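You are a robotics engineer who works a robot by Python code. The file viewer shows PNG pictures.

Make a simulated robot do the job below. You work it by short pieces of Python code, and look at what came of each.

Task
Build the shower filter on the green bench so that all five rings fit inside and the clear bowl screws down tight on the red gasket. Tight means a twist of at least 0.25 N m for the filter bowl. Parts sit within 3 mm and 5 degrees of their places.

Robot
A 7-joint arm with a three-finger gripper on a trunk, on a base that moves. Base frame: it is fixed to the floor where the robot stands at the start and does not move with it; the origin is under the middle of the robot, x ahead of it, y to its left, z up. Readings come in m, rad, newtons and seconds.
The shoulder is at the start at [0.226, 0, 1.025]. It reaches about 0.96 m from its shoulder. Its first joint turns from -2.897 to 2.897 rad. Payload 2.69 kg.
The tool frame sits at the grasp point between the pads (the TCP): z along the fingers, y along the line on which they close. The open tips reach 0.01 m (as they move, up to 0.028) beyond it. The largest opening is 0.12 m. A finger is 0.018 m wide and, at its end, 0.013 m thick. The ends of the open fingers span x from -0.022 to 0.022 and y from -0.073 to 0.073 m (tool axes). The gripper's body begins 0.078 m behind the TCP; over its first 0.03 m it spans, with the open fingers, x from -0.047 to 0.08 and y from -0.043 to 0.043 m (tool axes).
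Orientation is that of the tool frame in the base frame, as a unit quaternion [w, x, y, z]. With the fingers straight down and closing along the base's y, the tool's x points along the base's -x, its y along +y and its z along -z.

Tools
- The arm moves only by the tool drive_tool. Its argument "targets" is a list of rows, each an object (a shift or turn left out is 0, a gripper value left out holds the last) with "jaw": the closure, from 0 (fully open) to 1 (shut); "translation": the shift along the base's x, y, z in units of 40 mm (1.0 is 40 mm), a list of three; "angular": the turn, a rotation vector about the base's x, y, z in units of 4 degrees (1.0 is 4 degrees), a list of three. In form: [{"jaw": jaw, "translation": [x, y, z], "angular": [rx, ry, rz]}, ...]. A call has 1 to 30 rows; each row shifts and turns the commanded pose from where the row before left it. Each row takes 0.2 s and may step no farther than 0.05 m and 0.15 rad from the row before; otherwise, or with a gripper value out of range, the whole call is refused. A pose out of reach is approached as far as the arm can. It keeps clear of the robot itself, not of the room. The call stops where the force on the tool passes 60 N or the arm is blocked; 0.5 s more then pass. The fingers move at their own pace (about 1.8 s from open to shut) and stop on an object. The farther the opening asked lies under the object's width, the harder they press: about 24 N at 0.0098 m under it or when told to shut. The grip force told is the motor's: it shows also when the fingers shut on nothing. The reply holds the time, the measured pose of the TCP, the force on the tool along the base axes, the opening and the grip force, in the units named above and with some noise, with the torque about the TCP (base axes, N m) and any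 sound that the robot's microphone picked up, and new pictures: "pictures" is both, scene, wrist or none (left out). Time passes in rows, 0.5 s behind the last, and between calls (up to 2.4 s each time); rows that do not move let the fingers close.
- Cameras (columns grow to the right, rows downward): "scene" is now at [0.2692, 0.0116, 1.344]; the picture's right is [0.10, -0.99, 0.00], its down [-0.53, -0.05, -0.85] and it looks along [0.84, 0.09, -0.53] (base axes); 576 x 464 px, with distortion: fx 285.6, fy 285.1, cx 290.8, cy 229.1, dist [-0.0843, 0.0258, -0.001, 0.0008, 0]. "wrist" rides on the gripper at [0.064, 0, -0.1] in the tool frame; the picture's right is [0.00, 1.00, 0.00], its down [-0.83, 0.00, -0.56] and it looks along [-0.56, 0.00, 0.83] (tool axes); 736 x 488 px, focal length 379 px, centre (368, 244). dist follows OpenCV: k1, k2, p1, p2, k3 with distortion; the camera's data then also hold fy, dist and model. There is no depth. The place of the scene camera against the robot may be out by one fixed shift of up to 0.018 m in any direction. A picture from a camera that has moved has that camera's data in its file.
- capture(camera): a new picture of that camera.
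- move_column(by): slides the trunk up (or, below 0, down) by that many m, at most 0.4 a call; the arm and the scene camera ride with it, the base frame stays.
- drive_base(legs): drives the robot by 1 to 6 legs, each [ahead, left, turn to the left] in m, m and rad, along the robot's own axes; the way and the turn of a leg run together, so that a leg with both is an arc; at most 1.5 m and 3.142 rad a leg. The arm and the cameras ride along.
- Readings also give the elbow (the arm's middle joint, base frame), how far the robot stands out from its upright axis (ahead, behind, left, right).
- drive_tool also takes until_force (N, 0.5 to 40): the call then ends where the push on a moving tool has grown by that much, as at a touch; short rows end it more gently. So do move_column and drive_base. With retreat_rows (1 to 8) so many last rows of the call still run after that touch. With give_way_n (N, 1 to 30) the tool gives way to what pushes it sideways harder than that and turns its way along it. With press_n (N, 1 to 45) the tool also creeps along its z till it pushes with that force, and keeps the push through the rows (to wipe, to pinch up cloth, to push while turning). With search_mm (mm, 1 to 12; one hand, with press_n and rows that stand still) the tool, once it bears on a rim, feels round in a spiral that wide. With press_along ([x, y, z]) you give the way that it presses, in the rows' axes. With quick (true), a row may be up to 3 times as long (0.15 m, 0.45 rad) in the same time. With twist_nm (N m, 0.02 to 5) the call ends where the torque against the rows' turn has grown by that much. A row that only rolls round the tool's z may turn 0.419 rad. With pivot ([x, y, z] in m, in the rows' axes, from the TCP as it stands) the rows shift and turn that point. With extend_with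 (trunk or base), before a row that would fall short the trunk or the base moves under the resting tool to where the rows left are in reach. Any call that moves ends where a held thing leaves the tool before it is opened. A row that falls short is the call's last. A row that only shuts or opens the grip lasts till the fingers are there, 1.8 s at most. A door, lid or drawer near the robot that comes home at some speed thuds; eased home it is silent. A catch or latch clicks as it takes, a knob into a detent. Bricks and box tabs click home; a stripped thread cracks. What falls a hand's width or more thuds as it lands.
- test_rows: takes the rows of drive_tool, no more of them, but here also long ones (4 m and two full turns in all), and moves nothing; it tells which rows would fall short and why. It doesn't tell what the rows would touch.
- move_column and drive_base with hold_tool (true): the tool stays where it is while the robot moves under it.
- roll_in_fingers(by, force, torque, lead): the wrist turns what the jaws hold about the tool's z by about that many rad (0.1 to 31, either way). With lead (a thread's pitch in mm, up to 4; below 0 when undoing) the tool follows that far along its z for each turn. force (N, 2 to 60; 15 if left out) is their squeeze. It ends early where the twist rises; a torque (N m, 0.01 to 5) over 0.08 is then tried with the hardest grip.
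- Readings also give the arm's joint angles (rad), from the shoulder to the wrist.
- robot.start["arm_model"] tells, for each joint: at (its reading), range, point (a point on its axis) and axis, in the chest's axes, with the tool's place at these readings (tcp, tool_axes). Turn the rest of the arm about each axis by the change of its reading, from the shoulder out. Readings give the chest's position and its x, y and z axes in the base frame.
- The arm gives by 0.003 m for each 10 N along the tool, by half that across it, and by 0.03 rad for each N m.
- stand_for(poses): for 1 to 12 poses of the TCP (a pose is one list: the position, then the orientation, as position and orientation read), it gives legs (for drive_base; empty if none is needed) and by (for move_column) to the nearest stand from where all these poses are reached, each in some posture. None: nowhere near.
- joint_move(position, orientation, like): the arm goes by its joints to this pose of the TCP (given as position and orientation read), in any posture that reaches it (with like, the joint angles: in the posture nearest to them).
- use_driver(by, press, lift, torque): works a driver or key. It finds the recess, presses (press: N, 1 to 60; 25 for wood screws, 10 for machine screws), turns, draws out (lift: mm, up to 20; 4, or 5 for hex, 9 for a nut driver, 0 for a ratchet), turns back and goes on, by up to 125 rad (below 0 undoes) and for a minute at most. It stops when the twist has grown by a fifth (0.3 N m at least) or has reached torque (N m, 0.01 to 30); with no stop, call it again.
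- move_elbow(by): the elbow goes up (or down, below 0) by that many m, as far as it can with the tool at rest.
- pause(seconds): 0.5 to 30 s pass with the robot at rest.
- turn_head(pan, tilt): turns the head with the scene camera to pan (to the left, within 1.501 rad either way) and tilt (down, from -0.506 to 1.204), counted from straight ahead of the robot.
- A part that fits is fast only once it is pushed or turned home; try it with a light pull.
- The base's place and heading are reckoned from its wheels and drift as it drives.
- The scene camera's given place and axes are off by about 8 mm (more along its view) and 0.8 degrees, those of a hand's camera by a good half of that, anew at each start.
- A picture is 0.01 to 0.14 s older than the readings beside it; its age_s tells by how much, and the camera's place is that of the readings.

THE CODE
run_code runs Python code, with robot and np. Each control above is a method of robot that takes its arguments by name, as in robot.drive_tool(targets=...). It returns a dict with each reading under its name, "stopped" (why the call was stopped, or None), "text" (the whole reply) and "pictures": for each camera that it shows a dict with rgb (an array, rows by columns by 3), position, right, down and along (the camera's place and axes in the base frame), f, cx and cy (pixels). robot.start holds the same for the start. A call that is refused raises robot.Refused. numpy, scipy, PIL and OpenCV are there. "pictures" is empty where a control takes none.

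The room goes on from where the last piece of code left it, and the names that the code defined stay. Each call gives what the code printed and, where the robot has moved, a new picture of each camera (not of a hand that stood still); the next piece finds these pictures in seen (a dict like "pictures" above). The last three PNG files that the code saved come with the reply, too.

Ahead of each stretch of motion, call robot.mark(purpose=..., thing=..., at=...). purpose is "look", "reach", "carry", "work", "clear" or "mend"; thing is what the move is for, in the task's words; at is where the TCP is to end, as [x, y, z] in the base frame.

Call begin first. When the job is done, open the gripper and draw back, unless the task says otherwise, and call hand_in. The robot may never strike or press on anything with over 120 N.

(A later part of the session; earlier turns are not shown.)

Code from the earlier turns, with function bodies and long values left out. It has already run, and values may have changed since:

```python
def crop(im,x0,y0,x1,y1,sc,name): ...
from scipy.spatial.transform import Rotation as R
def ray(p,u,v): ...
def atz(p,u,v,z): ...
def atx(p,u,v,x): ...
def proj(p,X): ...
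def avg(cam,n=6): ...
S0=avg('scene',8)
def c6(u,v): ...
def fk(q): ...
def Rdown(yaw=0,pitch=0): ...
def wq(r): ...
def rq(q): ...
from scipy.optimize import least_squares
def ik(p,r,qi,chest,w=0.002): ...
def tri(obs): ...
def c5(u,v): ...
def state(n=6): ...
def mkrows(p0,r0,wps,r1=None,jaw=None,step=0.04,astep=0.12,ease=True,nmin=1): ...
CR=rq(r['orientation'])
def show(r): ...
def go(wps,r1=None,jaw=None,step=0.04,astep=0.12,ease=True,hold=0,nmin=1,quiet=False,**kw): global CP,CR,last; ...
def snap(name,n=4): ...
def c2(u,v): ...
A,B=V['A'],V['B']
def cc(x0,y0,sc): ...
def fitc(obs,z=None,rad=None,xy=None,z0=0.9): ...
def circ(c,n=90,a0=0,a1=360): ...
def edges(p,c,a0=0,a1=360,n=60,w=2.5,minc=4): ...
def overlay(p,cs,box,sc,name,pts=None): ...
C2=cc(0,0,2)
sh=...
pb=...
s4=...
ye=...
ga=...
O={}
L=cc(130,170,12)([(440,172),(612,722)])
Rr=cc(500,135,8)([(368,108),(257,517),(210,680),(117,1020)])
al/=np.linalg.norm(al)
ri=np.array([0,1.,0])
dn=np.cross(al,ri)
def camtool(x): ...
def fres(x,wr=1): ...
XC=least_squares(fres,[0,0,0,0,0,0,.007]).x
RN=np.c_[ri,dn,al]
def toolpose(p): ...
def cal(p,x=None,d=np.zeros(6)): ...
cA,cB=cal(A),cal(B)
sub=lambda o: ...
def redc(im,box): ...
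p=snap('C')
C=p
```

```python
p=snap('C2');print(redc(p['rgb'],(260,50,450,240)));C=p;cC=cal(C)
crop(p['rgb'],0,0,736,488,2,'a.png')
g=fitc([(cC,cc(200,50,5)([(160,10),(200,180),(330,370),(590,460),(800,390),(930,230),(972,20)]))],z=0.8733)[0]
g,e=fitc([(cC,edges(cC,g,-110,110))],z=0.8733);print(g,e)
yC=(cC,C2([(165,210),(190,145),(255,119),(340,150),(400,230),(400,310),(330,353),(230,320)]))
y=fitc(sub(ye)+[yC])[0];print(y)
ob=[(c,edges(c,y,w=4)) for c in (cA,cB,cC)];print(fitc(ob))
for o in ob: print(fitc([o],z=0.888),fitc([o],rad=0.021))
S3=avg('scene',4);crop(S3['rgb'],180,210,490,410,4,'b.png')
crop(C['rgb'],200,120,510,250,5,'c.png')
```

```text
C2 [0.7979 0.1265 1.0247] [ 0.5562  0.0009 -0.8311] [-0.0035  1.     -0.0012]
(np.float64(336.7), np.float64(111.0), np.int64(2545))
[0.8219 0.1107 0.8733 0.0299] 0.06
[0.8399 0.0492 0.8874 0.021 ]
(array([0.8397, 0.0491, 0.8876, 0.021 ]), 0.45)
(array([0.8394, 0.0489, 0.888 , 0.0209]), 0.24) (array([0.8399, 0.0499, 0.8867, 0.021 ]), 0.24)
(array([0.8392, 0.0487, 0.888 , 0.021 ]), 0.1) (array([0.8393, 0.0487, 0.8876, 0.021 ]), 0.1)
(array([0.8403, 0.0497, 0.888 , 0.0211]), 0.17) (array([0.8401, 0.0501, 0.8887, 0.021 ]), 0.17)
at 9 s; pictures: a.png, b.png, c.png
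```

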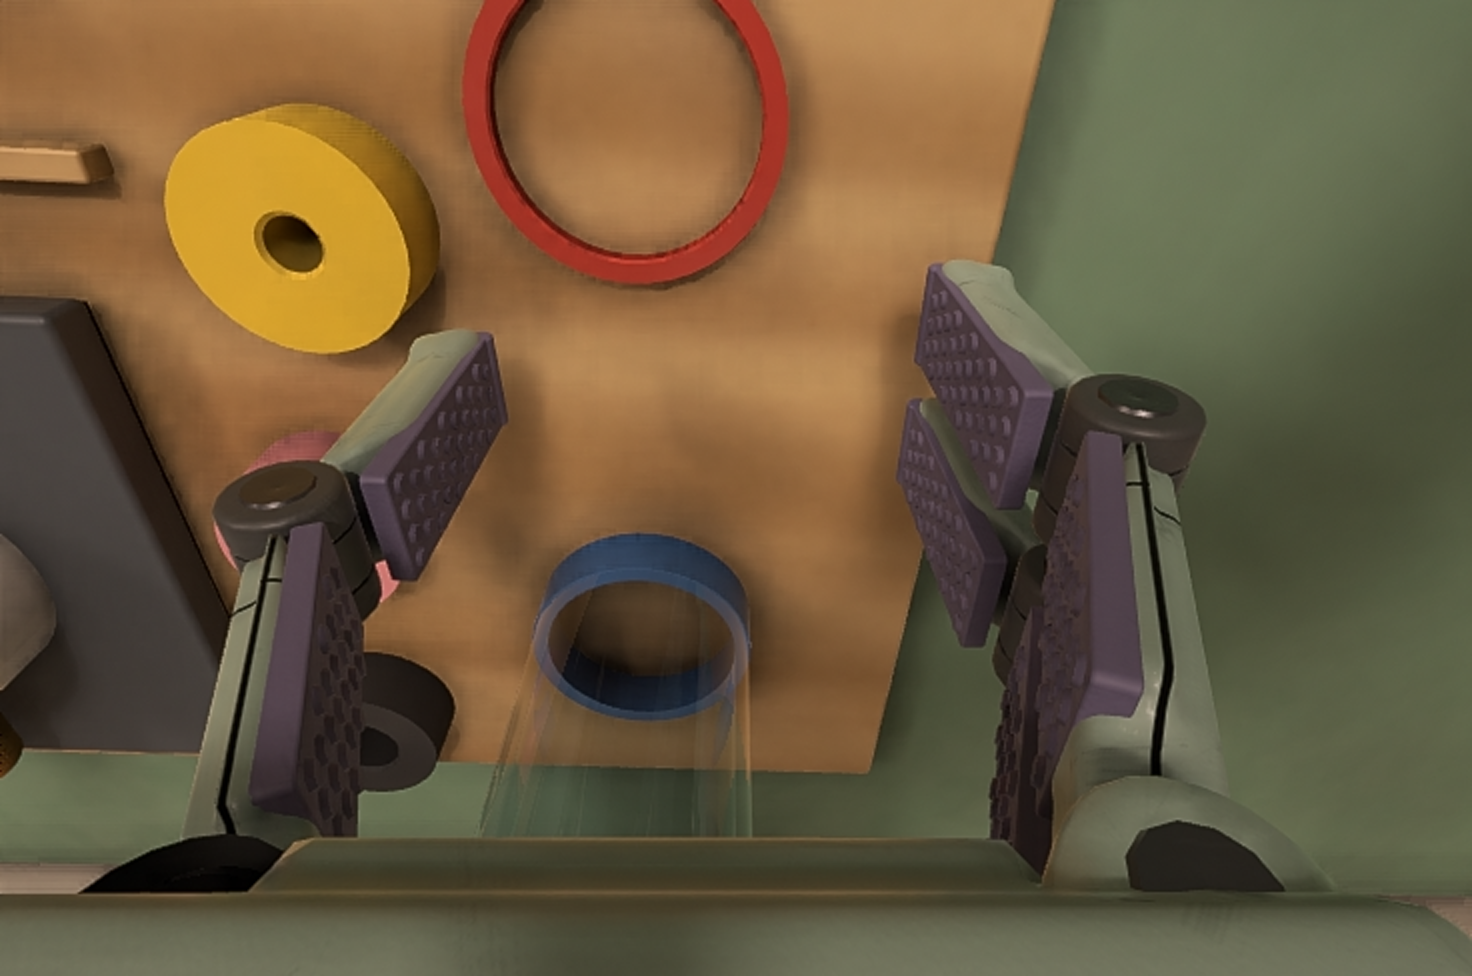

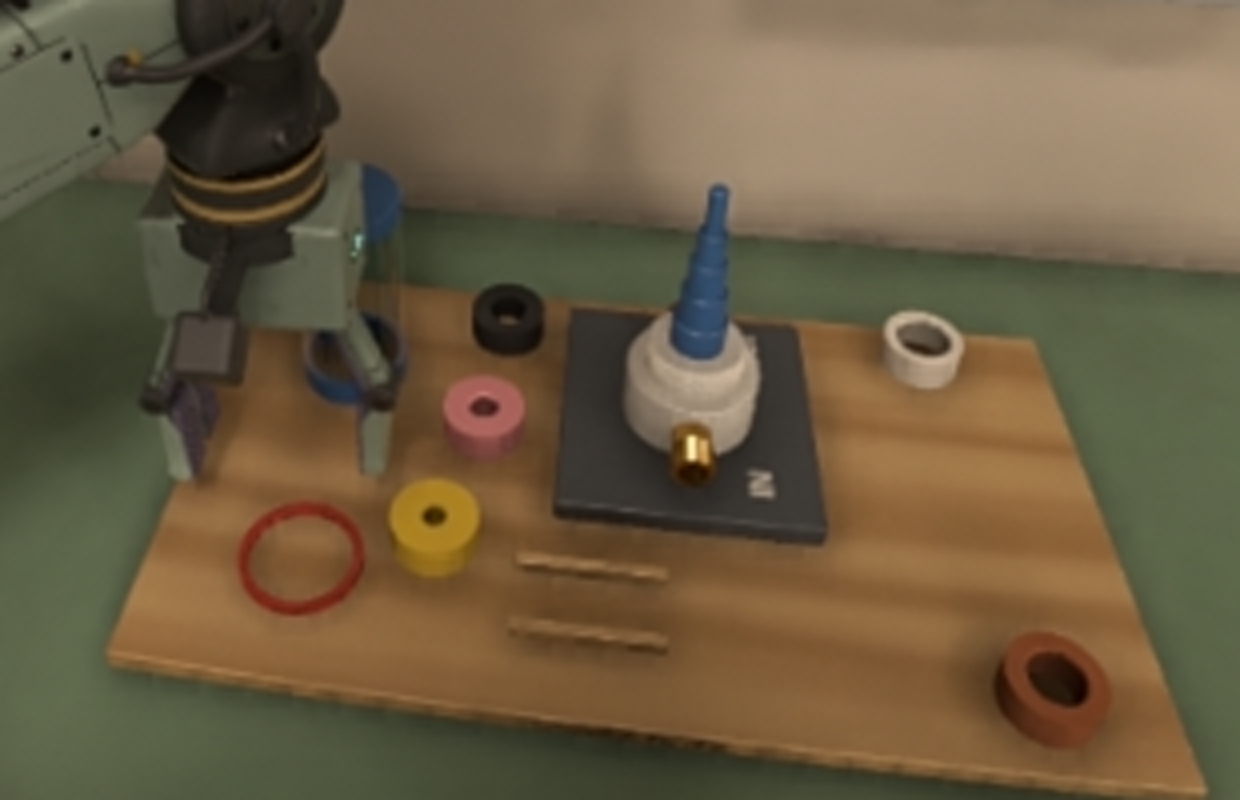

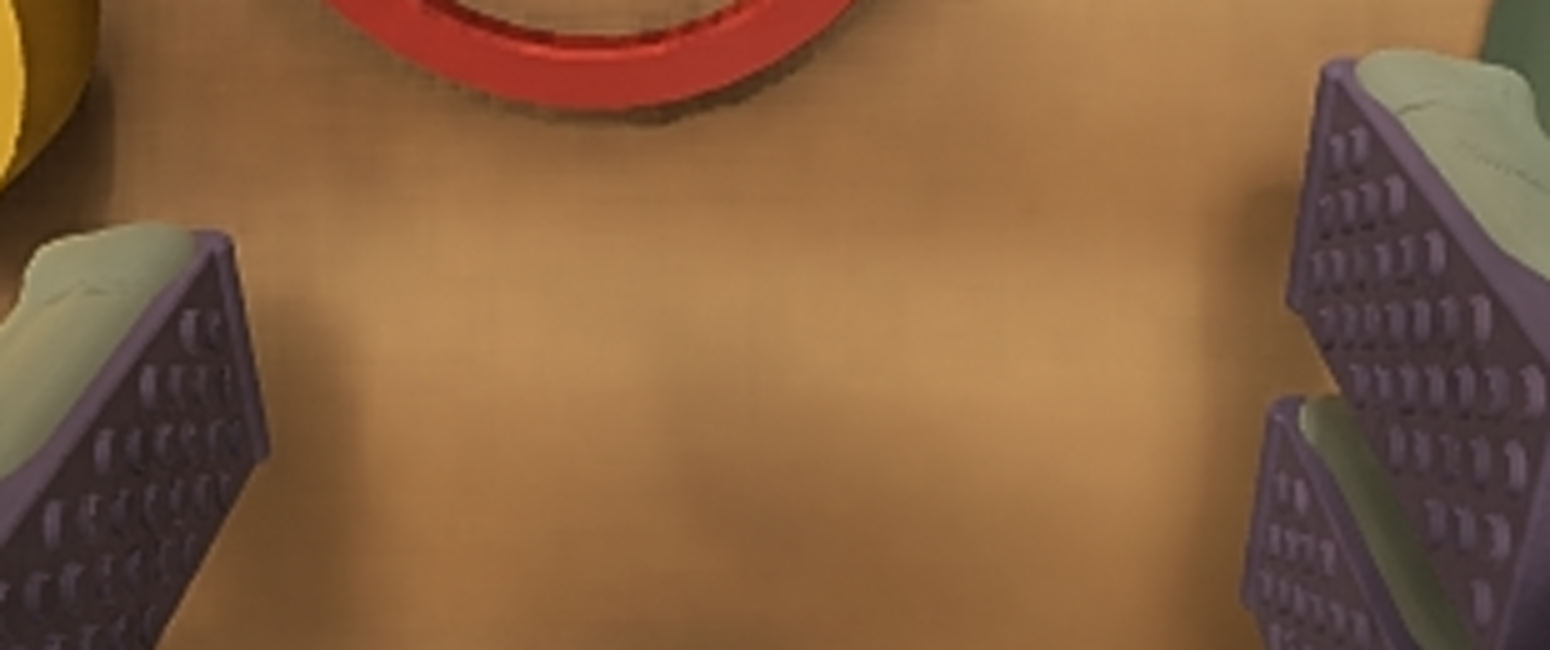

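```python
def tipfit(pts):
    def res(y):
        w=XC[6];X=[[w,y[0],y[2]],[-w,y[0],y[2]],[.013+w,y[1],y[2]],[.013-w,y[1],y[2]],[-.013+w,y[1],y[2]],[-.013-w,y[1],y[2]]]
        return (proj(camtool(XC),X)-np.array(pts)).ravel()
    o=least_squares(res,[-.03,.03,.02]);return o.x.round(4),o.fun.round(1)
F75=cc(200,120,5)([(232,236),(270,453),(1323,63),(1286,304),(1272,402),(1242,596)])
print(tipfit(F75))
robot.mark(purpose="reach",thing="red gasket",at=[0.822,0.1107,0.897])
go([[0.8218,0.1105,0.912]],Rdown(-28),jaw=0.41,step=0.02)
p=snap('D');cD=cal(p);g2=fitc([(cD,edges(cD,g,w=6))],z=0.8733);print(g2,cD['t'])
overlay(cD,[g2[0]],(150,50,600,350),3,'a.png')
```

```text
(array([-0.0381,  0.038 ,  0.0248]), array([-0.2, -0.3,  0.2, -0.2, -0. , -0.4,  0.1, -0.4, -0.1,  0.3,  0. ,
        0.7]))
{'stopped': None, 'time': 10.7, 'position': [0.8214, 0.1094, 0.9128], 'orientation': [0.0, 0.242, 0.97, 0.0], 'force': [-0.3, 0.5, 0.3], 'torque': [-0.01, -0.01, -0.02], 'gripper_width': 0.0703, 'finger_force': 0.0, 'joint angles': [-1.426, 1.7, 1.276, 2.204, -1.852, -1.726, -0.335], 'elbow': [0.5568, 0.3492, 1.0826], 'trunk travel left (down, up)': [-0.602, 0.011]}
  > joints allow a turn about the tool's z of: [3.316, -2.094]
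cmd [0.8218 0.1105 0.912 ] err [-0.0004 -0.0011  0.0008]
D [0.7652 0.1409 1.012 ] [ 0.4925 -0.26   -0.8306] [4.673e-01 8.841e-01 2.000e-04]
(array([0.8217, 0.1095, 0.8733, 0.0301]), 0.27) [0.8216324  0.11015149 0.91243681]
at 11 s; pictures: scene, wrist, a.png
```

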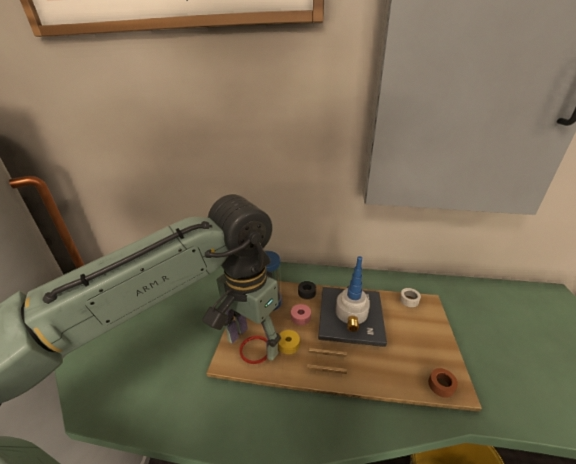

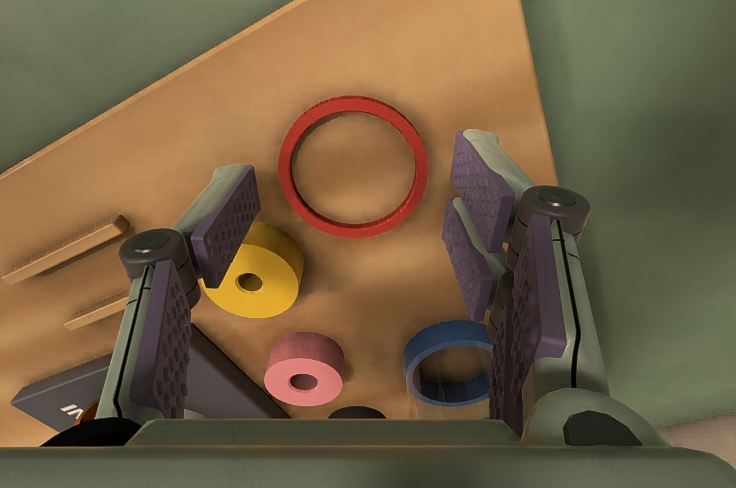

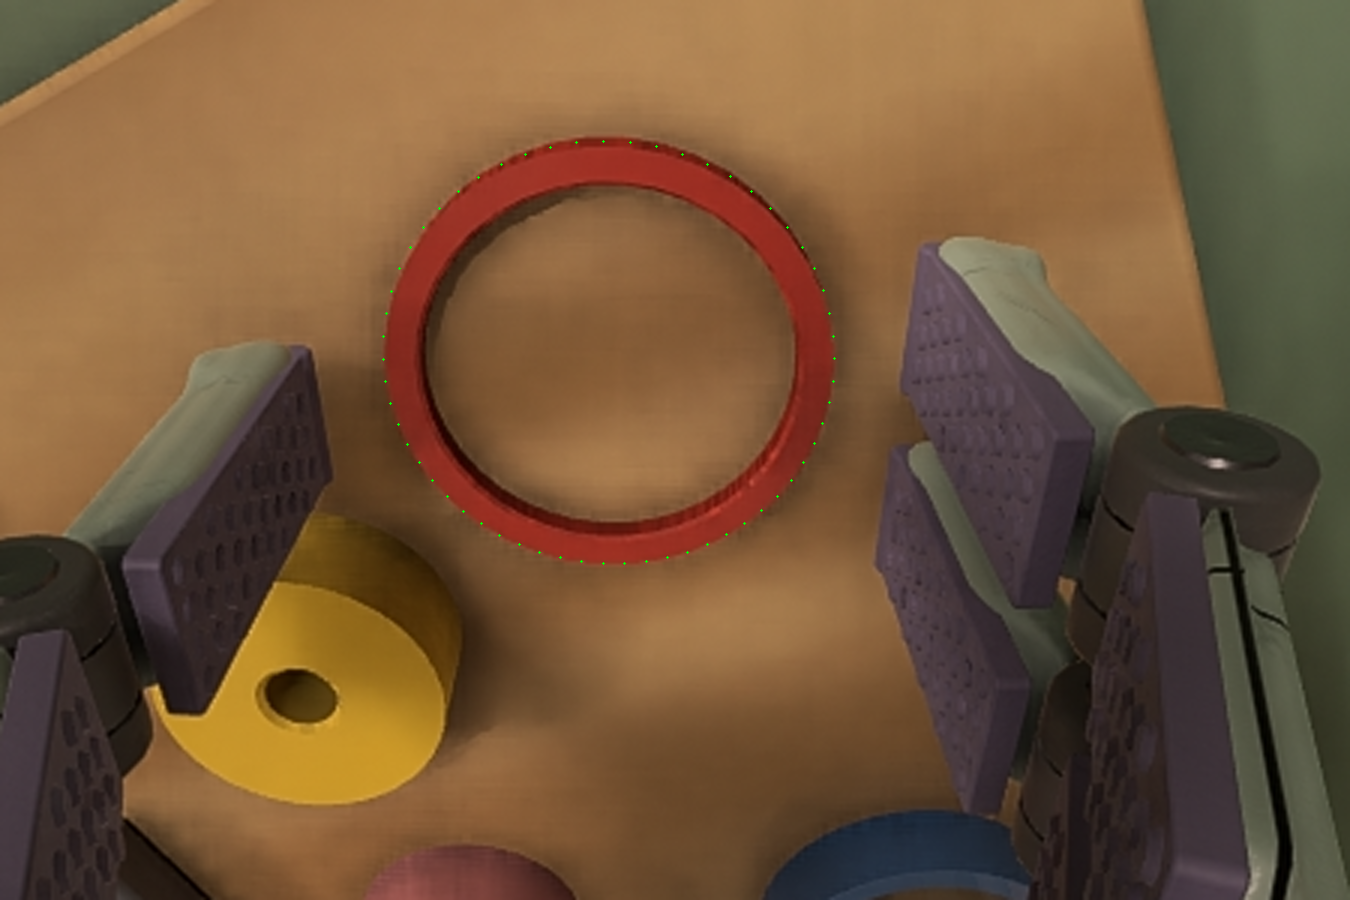

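```python
go([[0.8219,0.1100,0.8935]],step=0.0025,until_force=3,ease=False)
p=snap('E');cE=cal(p);g2=fitc([(cE,edges(cE,g2[0],-90,30,w=6)+edges(cE,g2[0],100,200,w=6))],z=0.8733);print(g2,cE['t'])
overlay(cE,[g2[0]],(150,50,600,350),3,'a.png')
```

```text
{'stopped': "stopped in row 8: the force on the tool changed by as much as was asked; the commanded pose now lies on the row's line, as far along as the tool got", 'time': 12.8, 'position': [0.822, 0.1091, 0.8975], 'orientation': [0.0, 0.242, 0.97, -0.001], 'force': [-0.7, -0.1, 0.9], 'torque': [-0.01, 0.02, 0.0], 'gripper_width': 0.0703, 'finger_force': 0.1, 'joint angles': [-1.426, 1.679, 1.306, 2.218, -1.819, -1.714, -0.342], 'elbow': [0.5569, 0.3498, 1.074], 'trunk travel left (down, up)': [-0.602, 0.011]}
  > joints allow a turn about the tool's z of: [3.316, -2.443]
  > stopped in row 8: the force on the tool changed by as much as was asked; the commanded pose now lies on the row's line, as far along as the tool got
cmd [0.822  0.1091 0.8975] err [0. 0. 0.]
E [0.7665 0.1405 0.9987] [ 0.492  -0.2603 -0.8308] [ 0.4658  0.8849 -0.0013]
(array([0.8226, 0.1101, 0.8733, 0.0303]), 0.41) [0.8225549  0.10975953 0.89813384]
at 13 s; pictures: scene, wrist, a.png
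```

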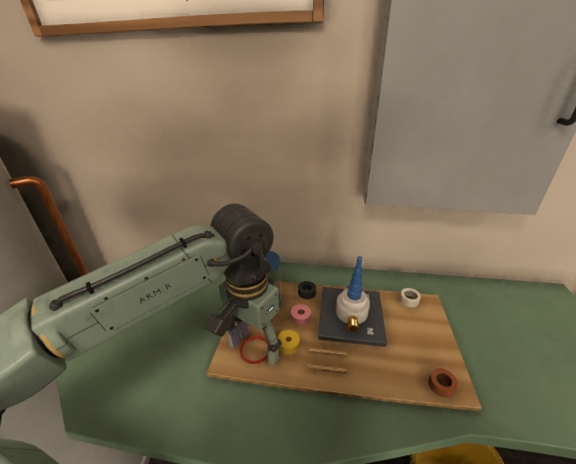

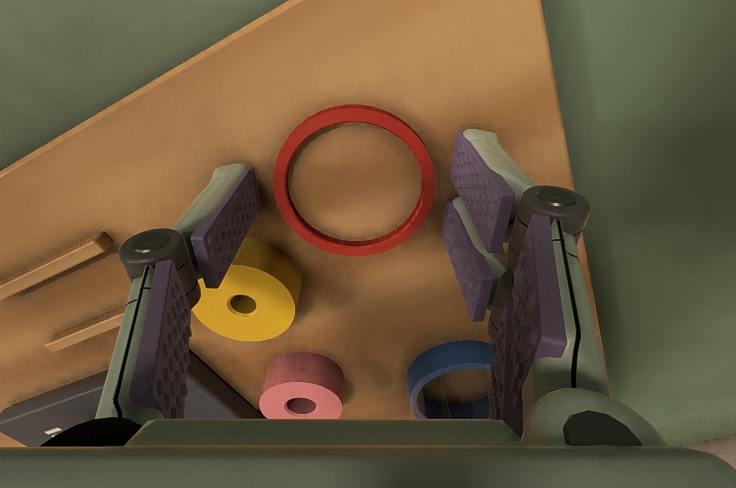

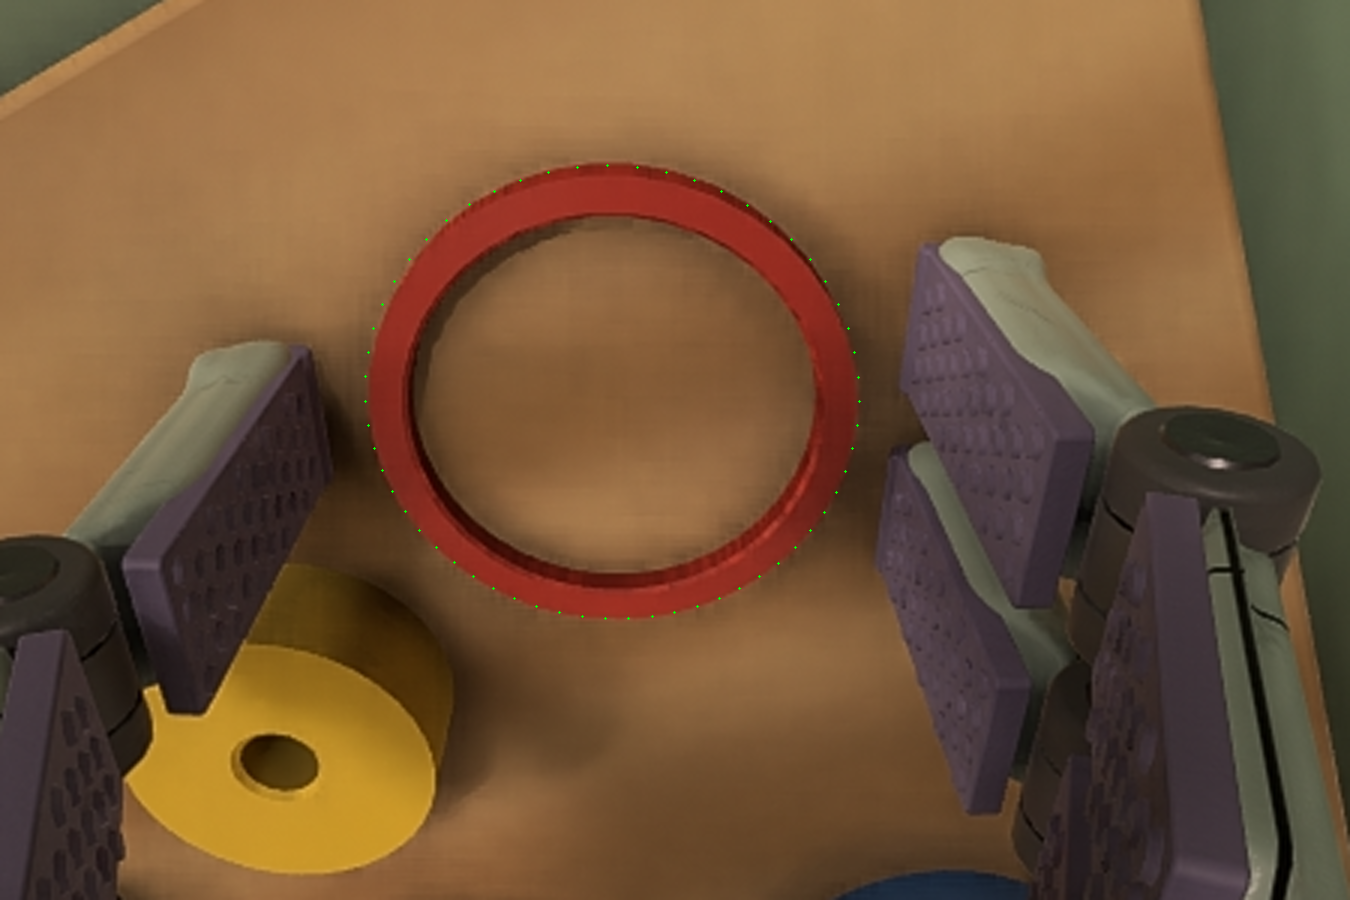

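```python
CP=np.array([0.8219,0.1101,0.8975])
go([CP+[0,0,0.0007]],jaw=0.55,hold=3)
robot.mark(purpose="carry",thing="red gasket",at=[0.923,-0.074,0.951])
if last['finger_force']>4:
    go([CP+[0,0,0.03]],step=0.02)
p=snap('F');crop(p['rgb'],150,50,600,350,3,'a.png')
```

```text
{'stopped': None, 'time': 14.4, 'position': [0.8216, 0.1103, 0.8992], 'orientation': [0.0, 0.242, 0.97, -0.001], 'force': [0.4, -0.9, 2.2], 'torque': [0.01, 0.0, 0.0], 'gripper_width': 0.0582, 'finger_force': 10.0, 'joint angles': [-1.424, 1.681, 1.302, 2.218, -1.822, -1.716, -0.342], 'elbow': [0.5581, 0.3511, 1.0723], 'trunk travel left (down, up)': [-0.602, 0.011]}
  > mean force: [-0.14, -0.15, 2.72]
  > joints allow a turn about the tool's z of: [3.316, -2.443]
cmd [0.8219 0.1101 0.8982] err [-0.0003  0.0002  0.001 ]
{'stopped': None, 'time': 15.5, 'position': [0.8212, 0.11, 0.9285], 'orientation': [0.001, 0.242, 0.97, -0.001], 'force': [0.6, -0.3, -0.4], 'torque': [0.01, 0.0, 0.01], 'gripper_width': 0.0582, 'finger_force': 10.3, 'joint angles': [-1.44, 1.773, 1.267, 2.19, -1.913, -1.691, -0.319], 'elbow': [0.55, 0.3451, 1.1096], 'trunk travel left (down, up)': [-0.602, 0.011]}
  > joints allow a turn about the tool's z of: [3.316, -1.222]
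cmd [0.8219 0.1101 0.9282] err [-0.0007 -0.0001  0.0003]
F [0.7647 0.14   1.0284] [ 0.492  -0.2604 -0.8308] [ 0.4653  0.8851 -0.002 ]
at 15 s; pictures: scene, wrist, a.png
```

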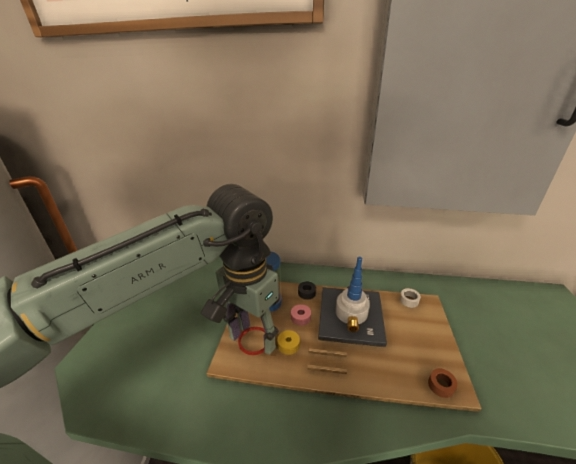

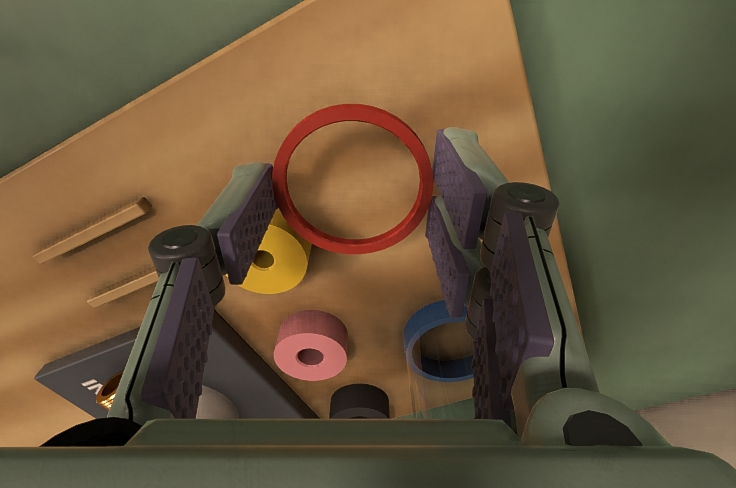

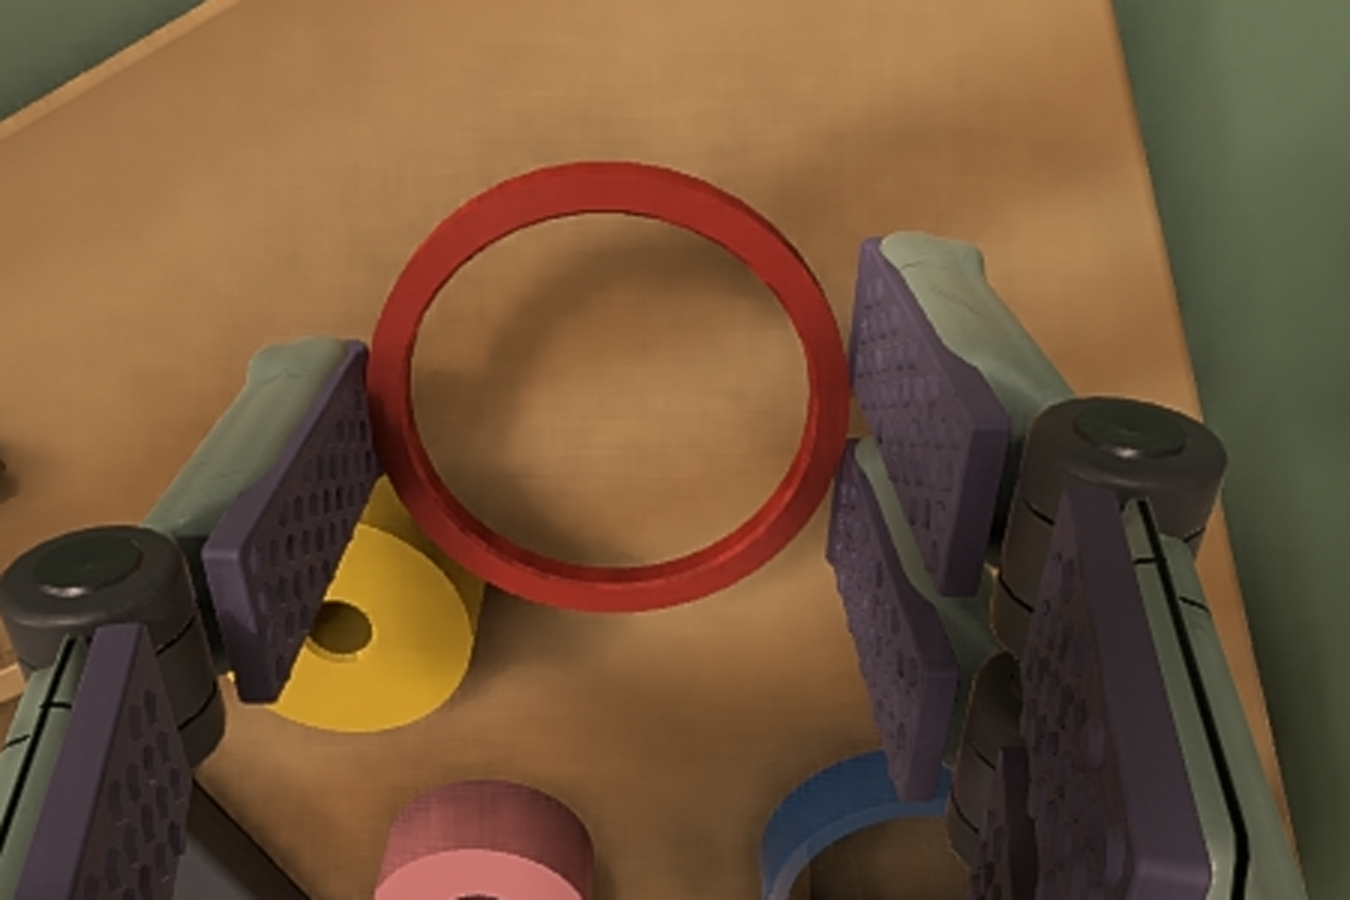

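```python
PX=np.array([0.9232,-0.0738])
wps=[[0.835,0.08,1.0],[0.88,-0.005,1.068],[0.918,-0.066,1.072],[*PX,1.05],[*PX,0.995]]
print(robot.test_rows(targets=mkrows(CP,CR,wps,Rdown(),None,0.028))['text'])
go(wps,Rdown(),step=0.028)
p=snap('G');cG=cal(p)
POST=[[*PX,0.9136,0.0328],[*PX,0.9308,0.0233],[*PX,0.9308,0.0134],[*PX,1.001,0.0067],[*PX,1.024,0.0045]]
overlay(cG,POST,(220,70,500,370),4,'a.png')
```

```text
every row is in reach
{'stopped': None, 'time': 18.6, 'position': [0.9224, -0.0739, 0.9949], 'orientation': [-0.001, 0.001, 1.0, -0.002], 'force': [0.1, -0.2, 0.3], 'torque': [0.01, 0.0, 0.01], 'gripper_width': 0.0582, 'finger_force': 9.8, 'joint angles': [-0.833, 1.97, 1.34, 1.803, -2.021, -1.682, -1.047], 'elbow': [0.7155, 0.2187, 1.1727], 'trunk travel left (down, up)': [-0.602, 0.011]}
  > joints allow a turn about the tool's z of: [4.014, -1.92]
cmd [ 0.9232 -0.0738  0.995 ] err [-0.0008 -0.0001 -0.0001]
G [ 0.8584 -0.0742  1.094 ] [ 0.5525 -0.0022 -0.8336] [-0.0029  1.     -0.0045]
at 19 s; pictures: scene, wrist, a.png
```

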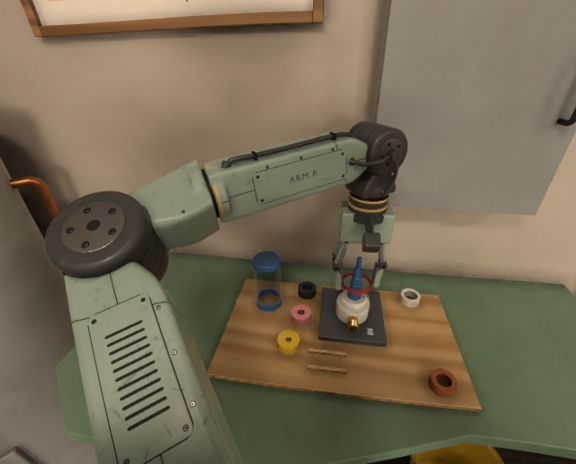

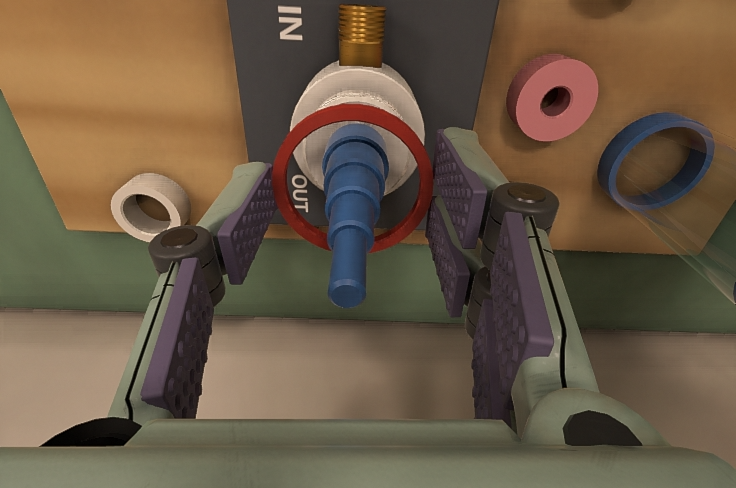

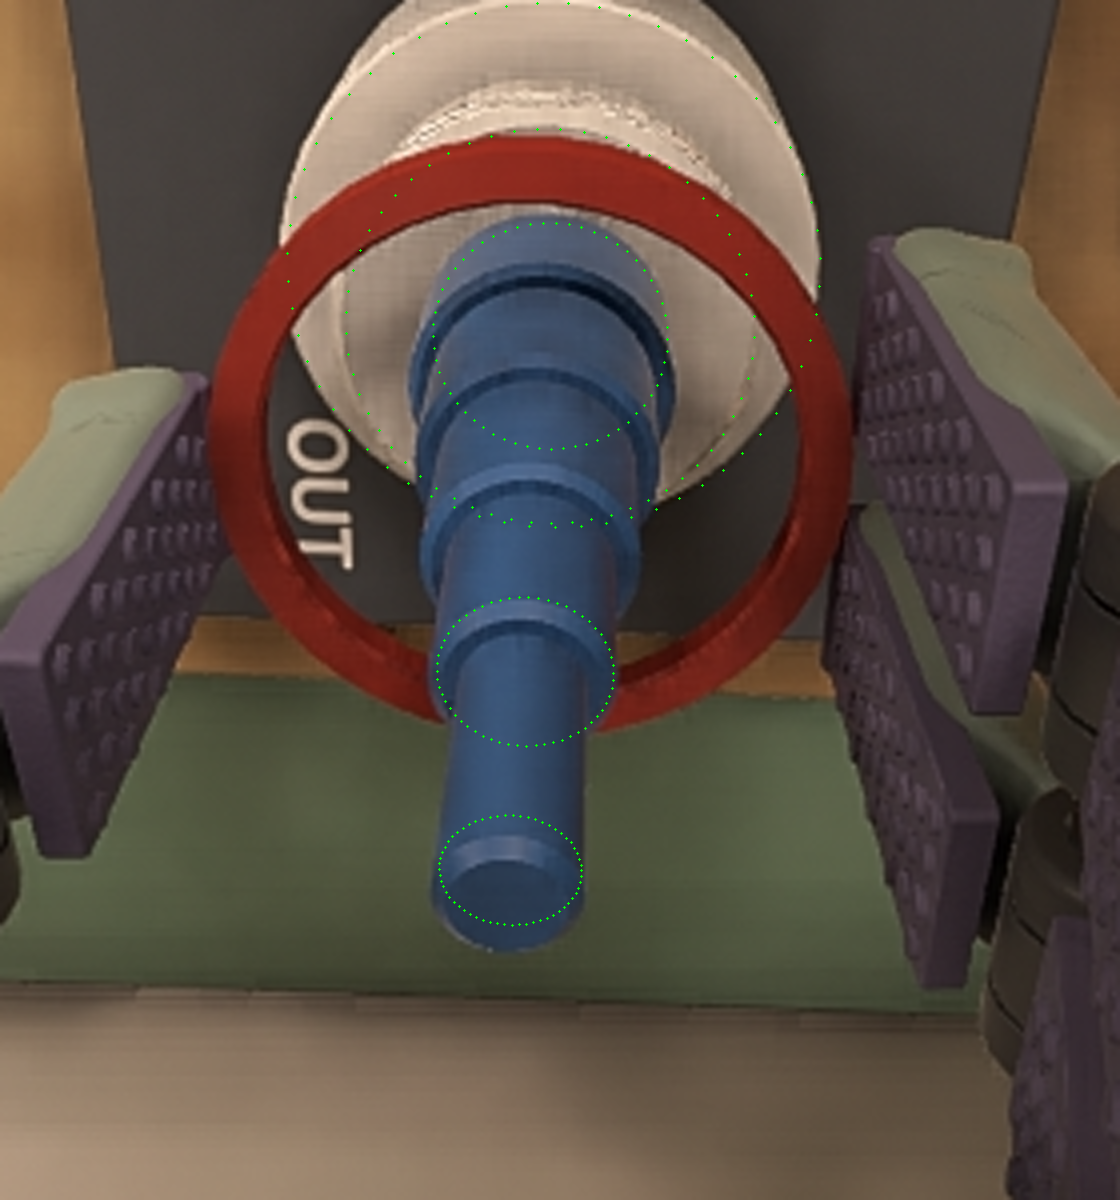

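```python
k=cc(220,70,4)
shG=edges(cG,[*PX,0.9136,0.0328],110,250,w=2.5)+edges(cG,[*PX,0.9136,0.0328],30,60,n=12)+edges(cG,[*PX,0.9136,0.0328],-70,-35,n=12)
print('sh',fitc([(cG,k([(283,232),(310,145),(360,75),(440,22),(550,0),(660,25),(750,90),(805,180),(820,270),(780,392),(700,475),(380,460),(320,395)]))],z=0.9136))
print('pb',fitc([(cG,edges(cG,[*PX,0.9308,0.0136],120,240,w=2.5))],z=0.9308))
print('nk',fitc([(cG,k([(347,290),(350,360),(385,440),(540,130),(750,330),(735,400),(690,470)]))],z=0.9308))
print('s4',fitc([(cG,k([(431,670),(445,632),(480,606),(525,598),(575,610),(607,640),(615,680),(600,715),(442,712)]))],z=1.001))
tp=k([(450,905),(470,873),(508,861),(548,874),(566,905),(550,938),(508,951),(465,937)])
print('top',fitc([(cG,tp)],xy=(0.9232,-0.0740),z0=1.02))
zg=cG['t'][2]-0.0245
gi=fitc([(cG,k([(267,400),(290,330),(350,260),(430,215),(530,202),(640,222),(730,280),(785,370),(797,450)]))],z=zg);print('gasket in',gi)
go_=fitc([(cG,k([(210,430),(225,530),(280,630),(360,695),(430,722),(620,727),(720,680),(800,590),(845,490),(852,420)]))],z=zg);print('gasket out',go_)
print(cG['t'],cG['Rt'].apply([0,0,1]))
w=O['white'].copy();w[:3]+=[.004,.005,.003]
wG=fitc([(cG,edges(cG,w,-150,20,w=5))],z=0.8885);print('white',wG)
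overlay(cG,[wG[0]],(80,150,230,270),8,'a.png')
```

```text
sh (array([ 0.9227, -0.0743,  0.9136,  0.0327]), 0.3)
pb (array([ 0.9227, -0.0742,  0.9308,  0.0139]), 0.07)
nk (array([ 0.9232, -0.0741,  0.9308,  0.0231]), 0.13)
s4 (array([ 0.9235, -0.074 ,  1.001 ,  0.007 ]), 0.11)
top (array([ 0.9232, -0.074 ,  1.0274,  0.0036]), 0.18)
gasket in (array([ 0.9209, -0.0744,  0.9699,  0.0245]), 0.14)
gasket out (array([ 0.9219, -0.0749,  0.9699,  0.0294]), 0.38)
[ 0.9222446  -0.07422784  0.9943512 ] [-0.00310442 -0.00437075 -0.99998563]
white (array([ 0.98  , -0.2101,  0.8885,  0.0202]), 0.82)
at 19 s; pictures: a.png
```

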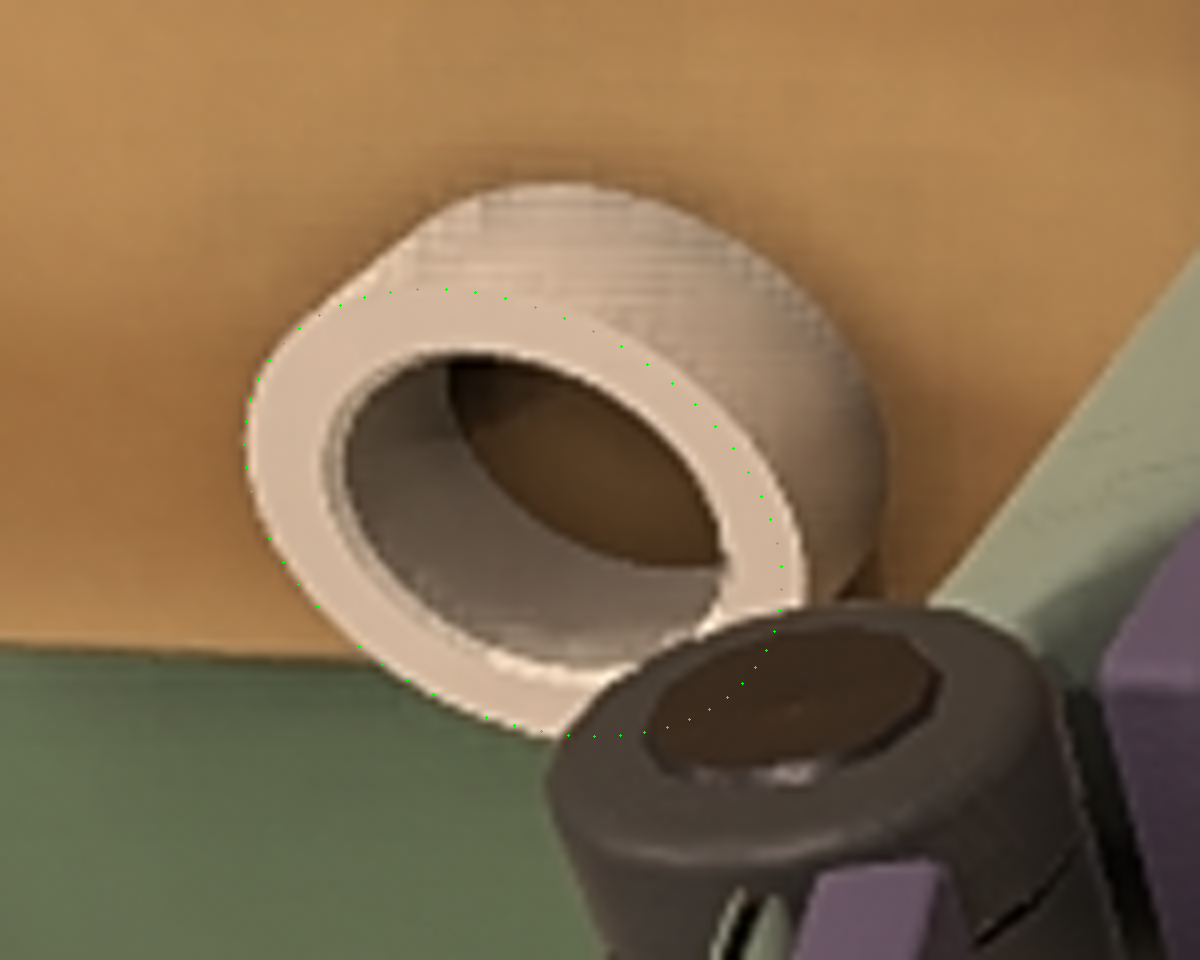

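```python
xy=CP[:2]+[0.0011,0.0003]
go([[*xy,0.964]],step=0.015,quiet=True)
go([[*xy,0.951]],step=0.003,until_force=2.5,ease=False)
p=snap('H');cH=cal(p);print(cH['t'])
overlay(cH,POST[:3],(220,70,500,370),4,'a.png')
```

```text
{'stopped': None, 'time': 21.3, 'position': [0.9255, -0.0734, 0.9517], 'orientation': [-0.001, 0.001, 1.0, -0.002], 'force': [0.3, -0.3, -0.1], 'torque': [0.0, 0.0, 0.03], 'gripper_width': 0.0582, 'finger_force': 10.1, 'joint angles': [-0.834, 1.923, 1.407, 1.855, -1.96, -1.62, -1.063], 'elbow': [0.7225, 0.2267, 1.1549], 'trunk travel left (down, up)': [-0.602, 0.011]}
  > joints allow a turn about the tool's z of: [4.014, -1.92]
cmd [ 0.9243 -0.0735  0.951 ] err [0.0012 0.0001 0.0007]
H [ 0.8608 -0.0726  1.0507] [ 0.5531 -0.0035 -0.8332] [-0.0018  1.     -0.0054]
[ 0.92501863 -0.07323003  0.95111669]
at 21 s; pictures: scene, wrist, a.png
```

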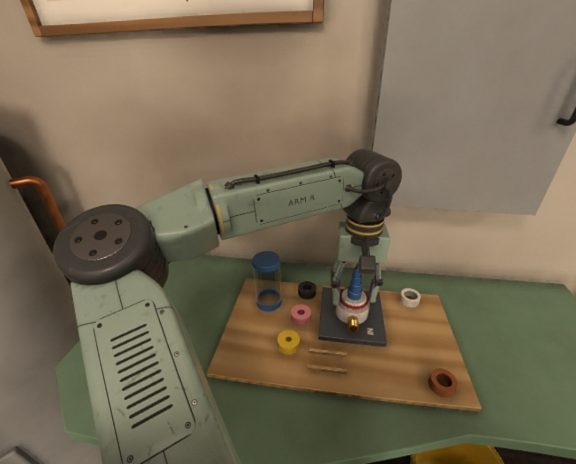

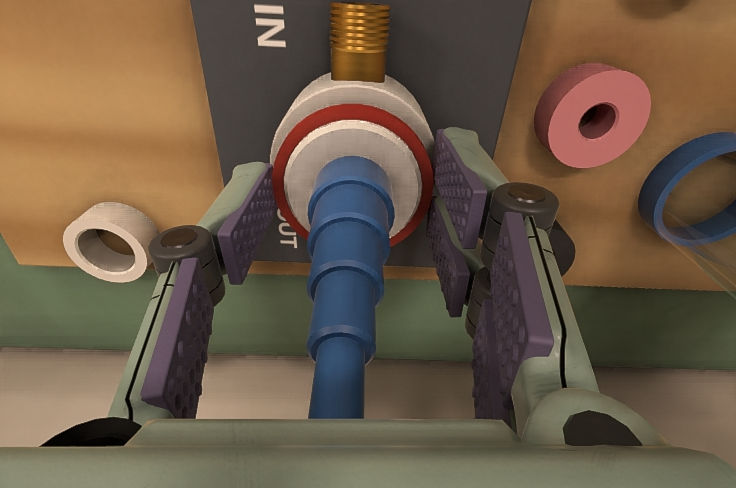

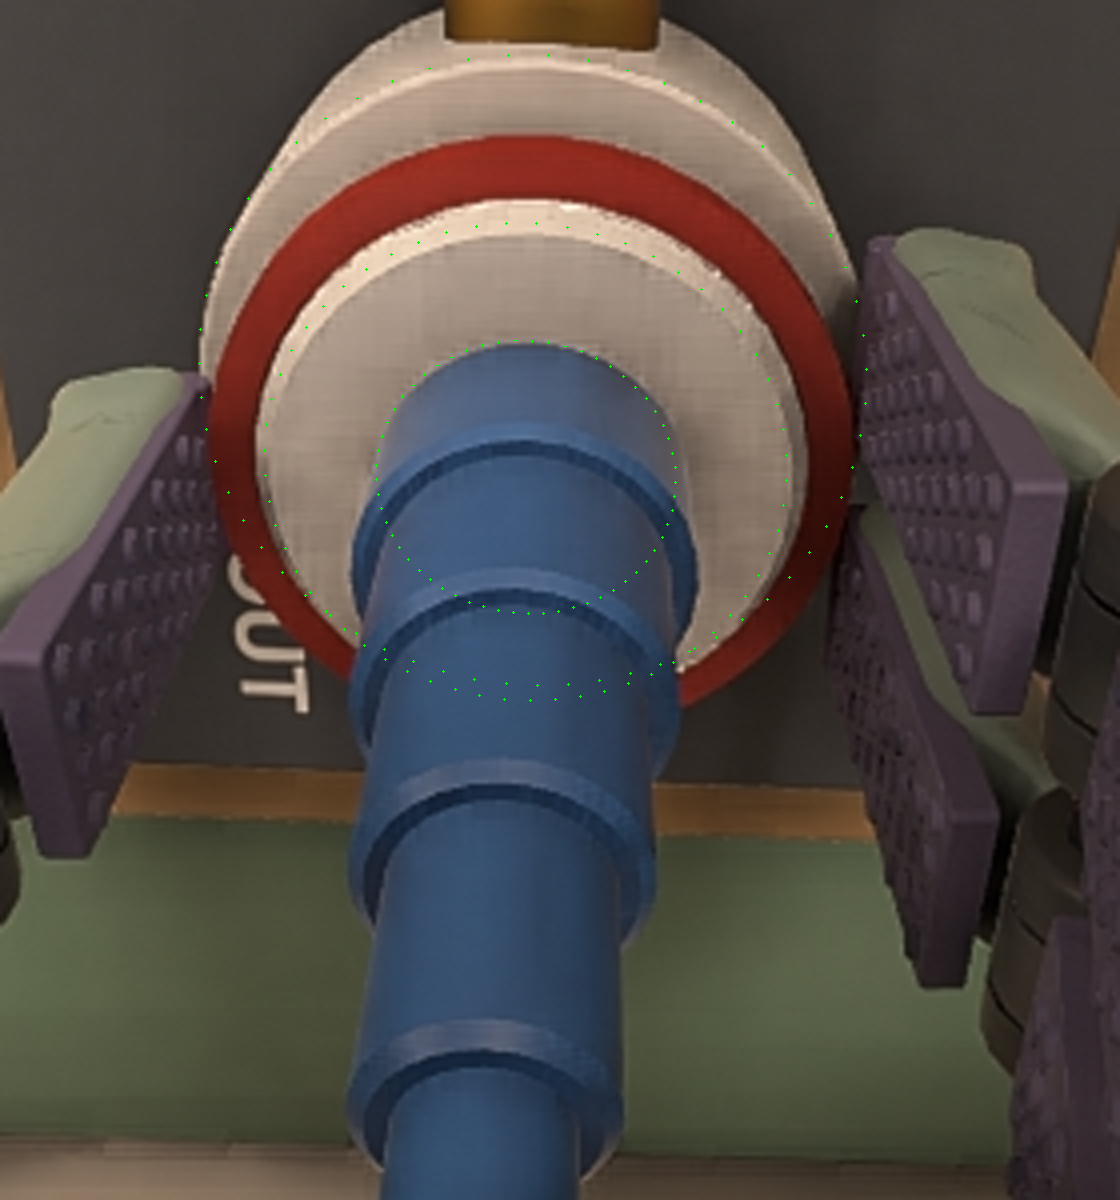

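```python
robot.mark(purpose="clear",thing="red gasket",at=[0.915,-0.074,0.975])
last=robot.drive_tool(targets=[{'jaw':0.44}]);show(last)
p=snap('I');cI=cal(p);print(cI['t'])
overlay(cI,[[*PX,0.9166,0.03]],(220,70,500,370),4,'a.png')
S4=avg('scene',6);crop(S4['rgb'],340,130,576,240,6,'b.png');crop(S0['rgb'],340,100,510,190,8,'c.png')
```

```text
{'stopped': None, 'time': 22.1, 'position': [0.9254, -0.0735, 0.9517], 'orientation': [-0.001, 0.001, 1.0, -0.002], 'force': [0.1, 1.7, 0.0], 'torque': [-0.02, -0.02, -0.02], 'gripper_width': 0.0672, 'finger_force': 0.1, 'joint angles': [-0.834, 1.923, 1.407, 1.855, -1.96, -1.62, -1.063], 'elbow': [0.7225, 0.2267, 1.1549], 'trunk travel left (down, up)': [-0.602, 0.011]}
  > mean force: [0.0, 0.0, 0.0]
  > joints allow a turn about the tool's z of: [4.014, -1.92]
I [ 0.8607 -0.0726  1.0507] [ 0.553  -0.0035 -0.8332] [-0.0017  1.     -0.0054]
[ 0.92491584 -0.07328106  0.95111492]
at 22 s; pictures: scene, wrist, a.png, b.png, c.png
```

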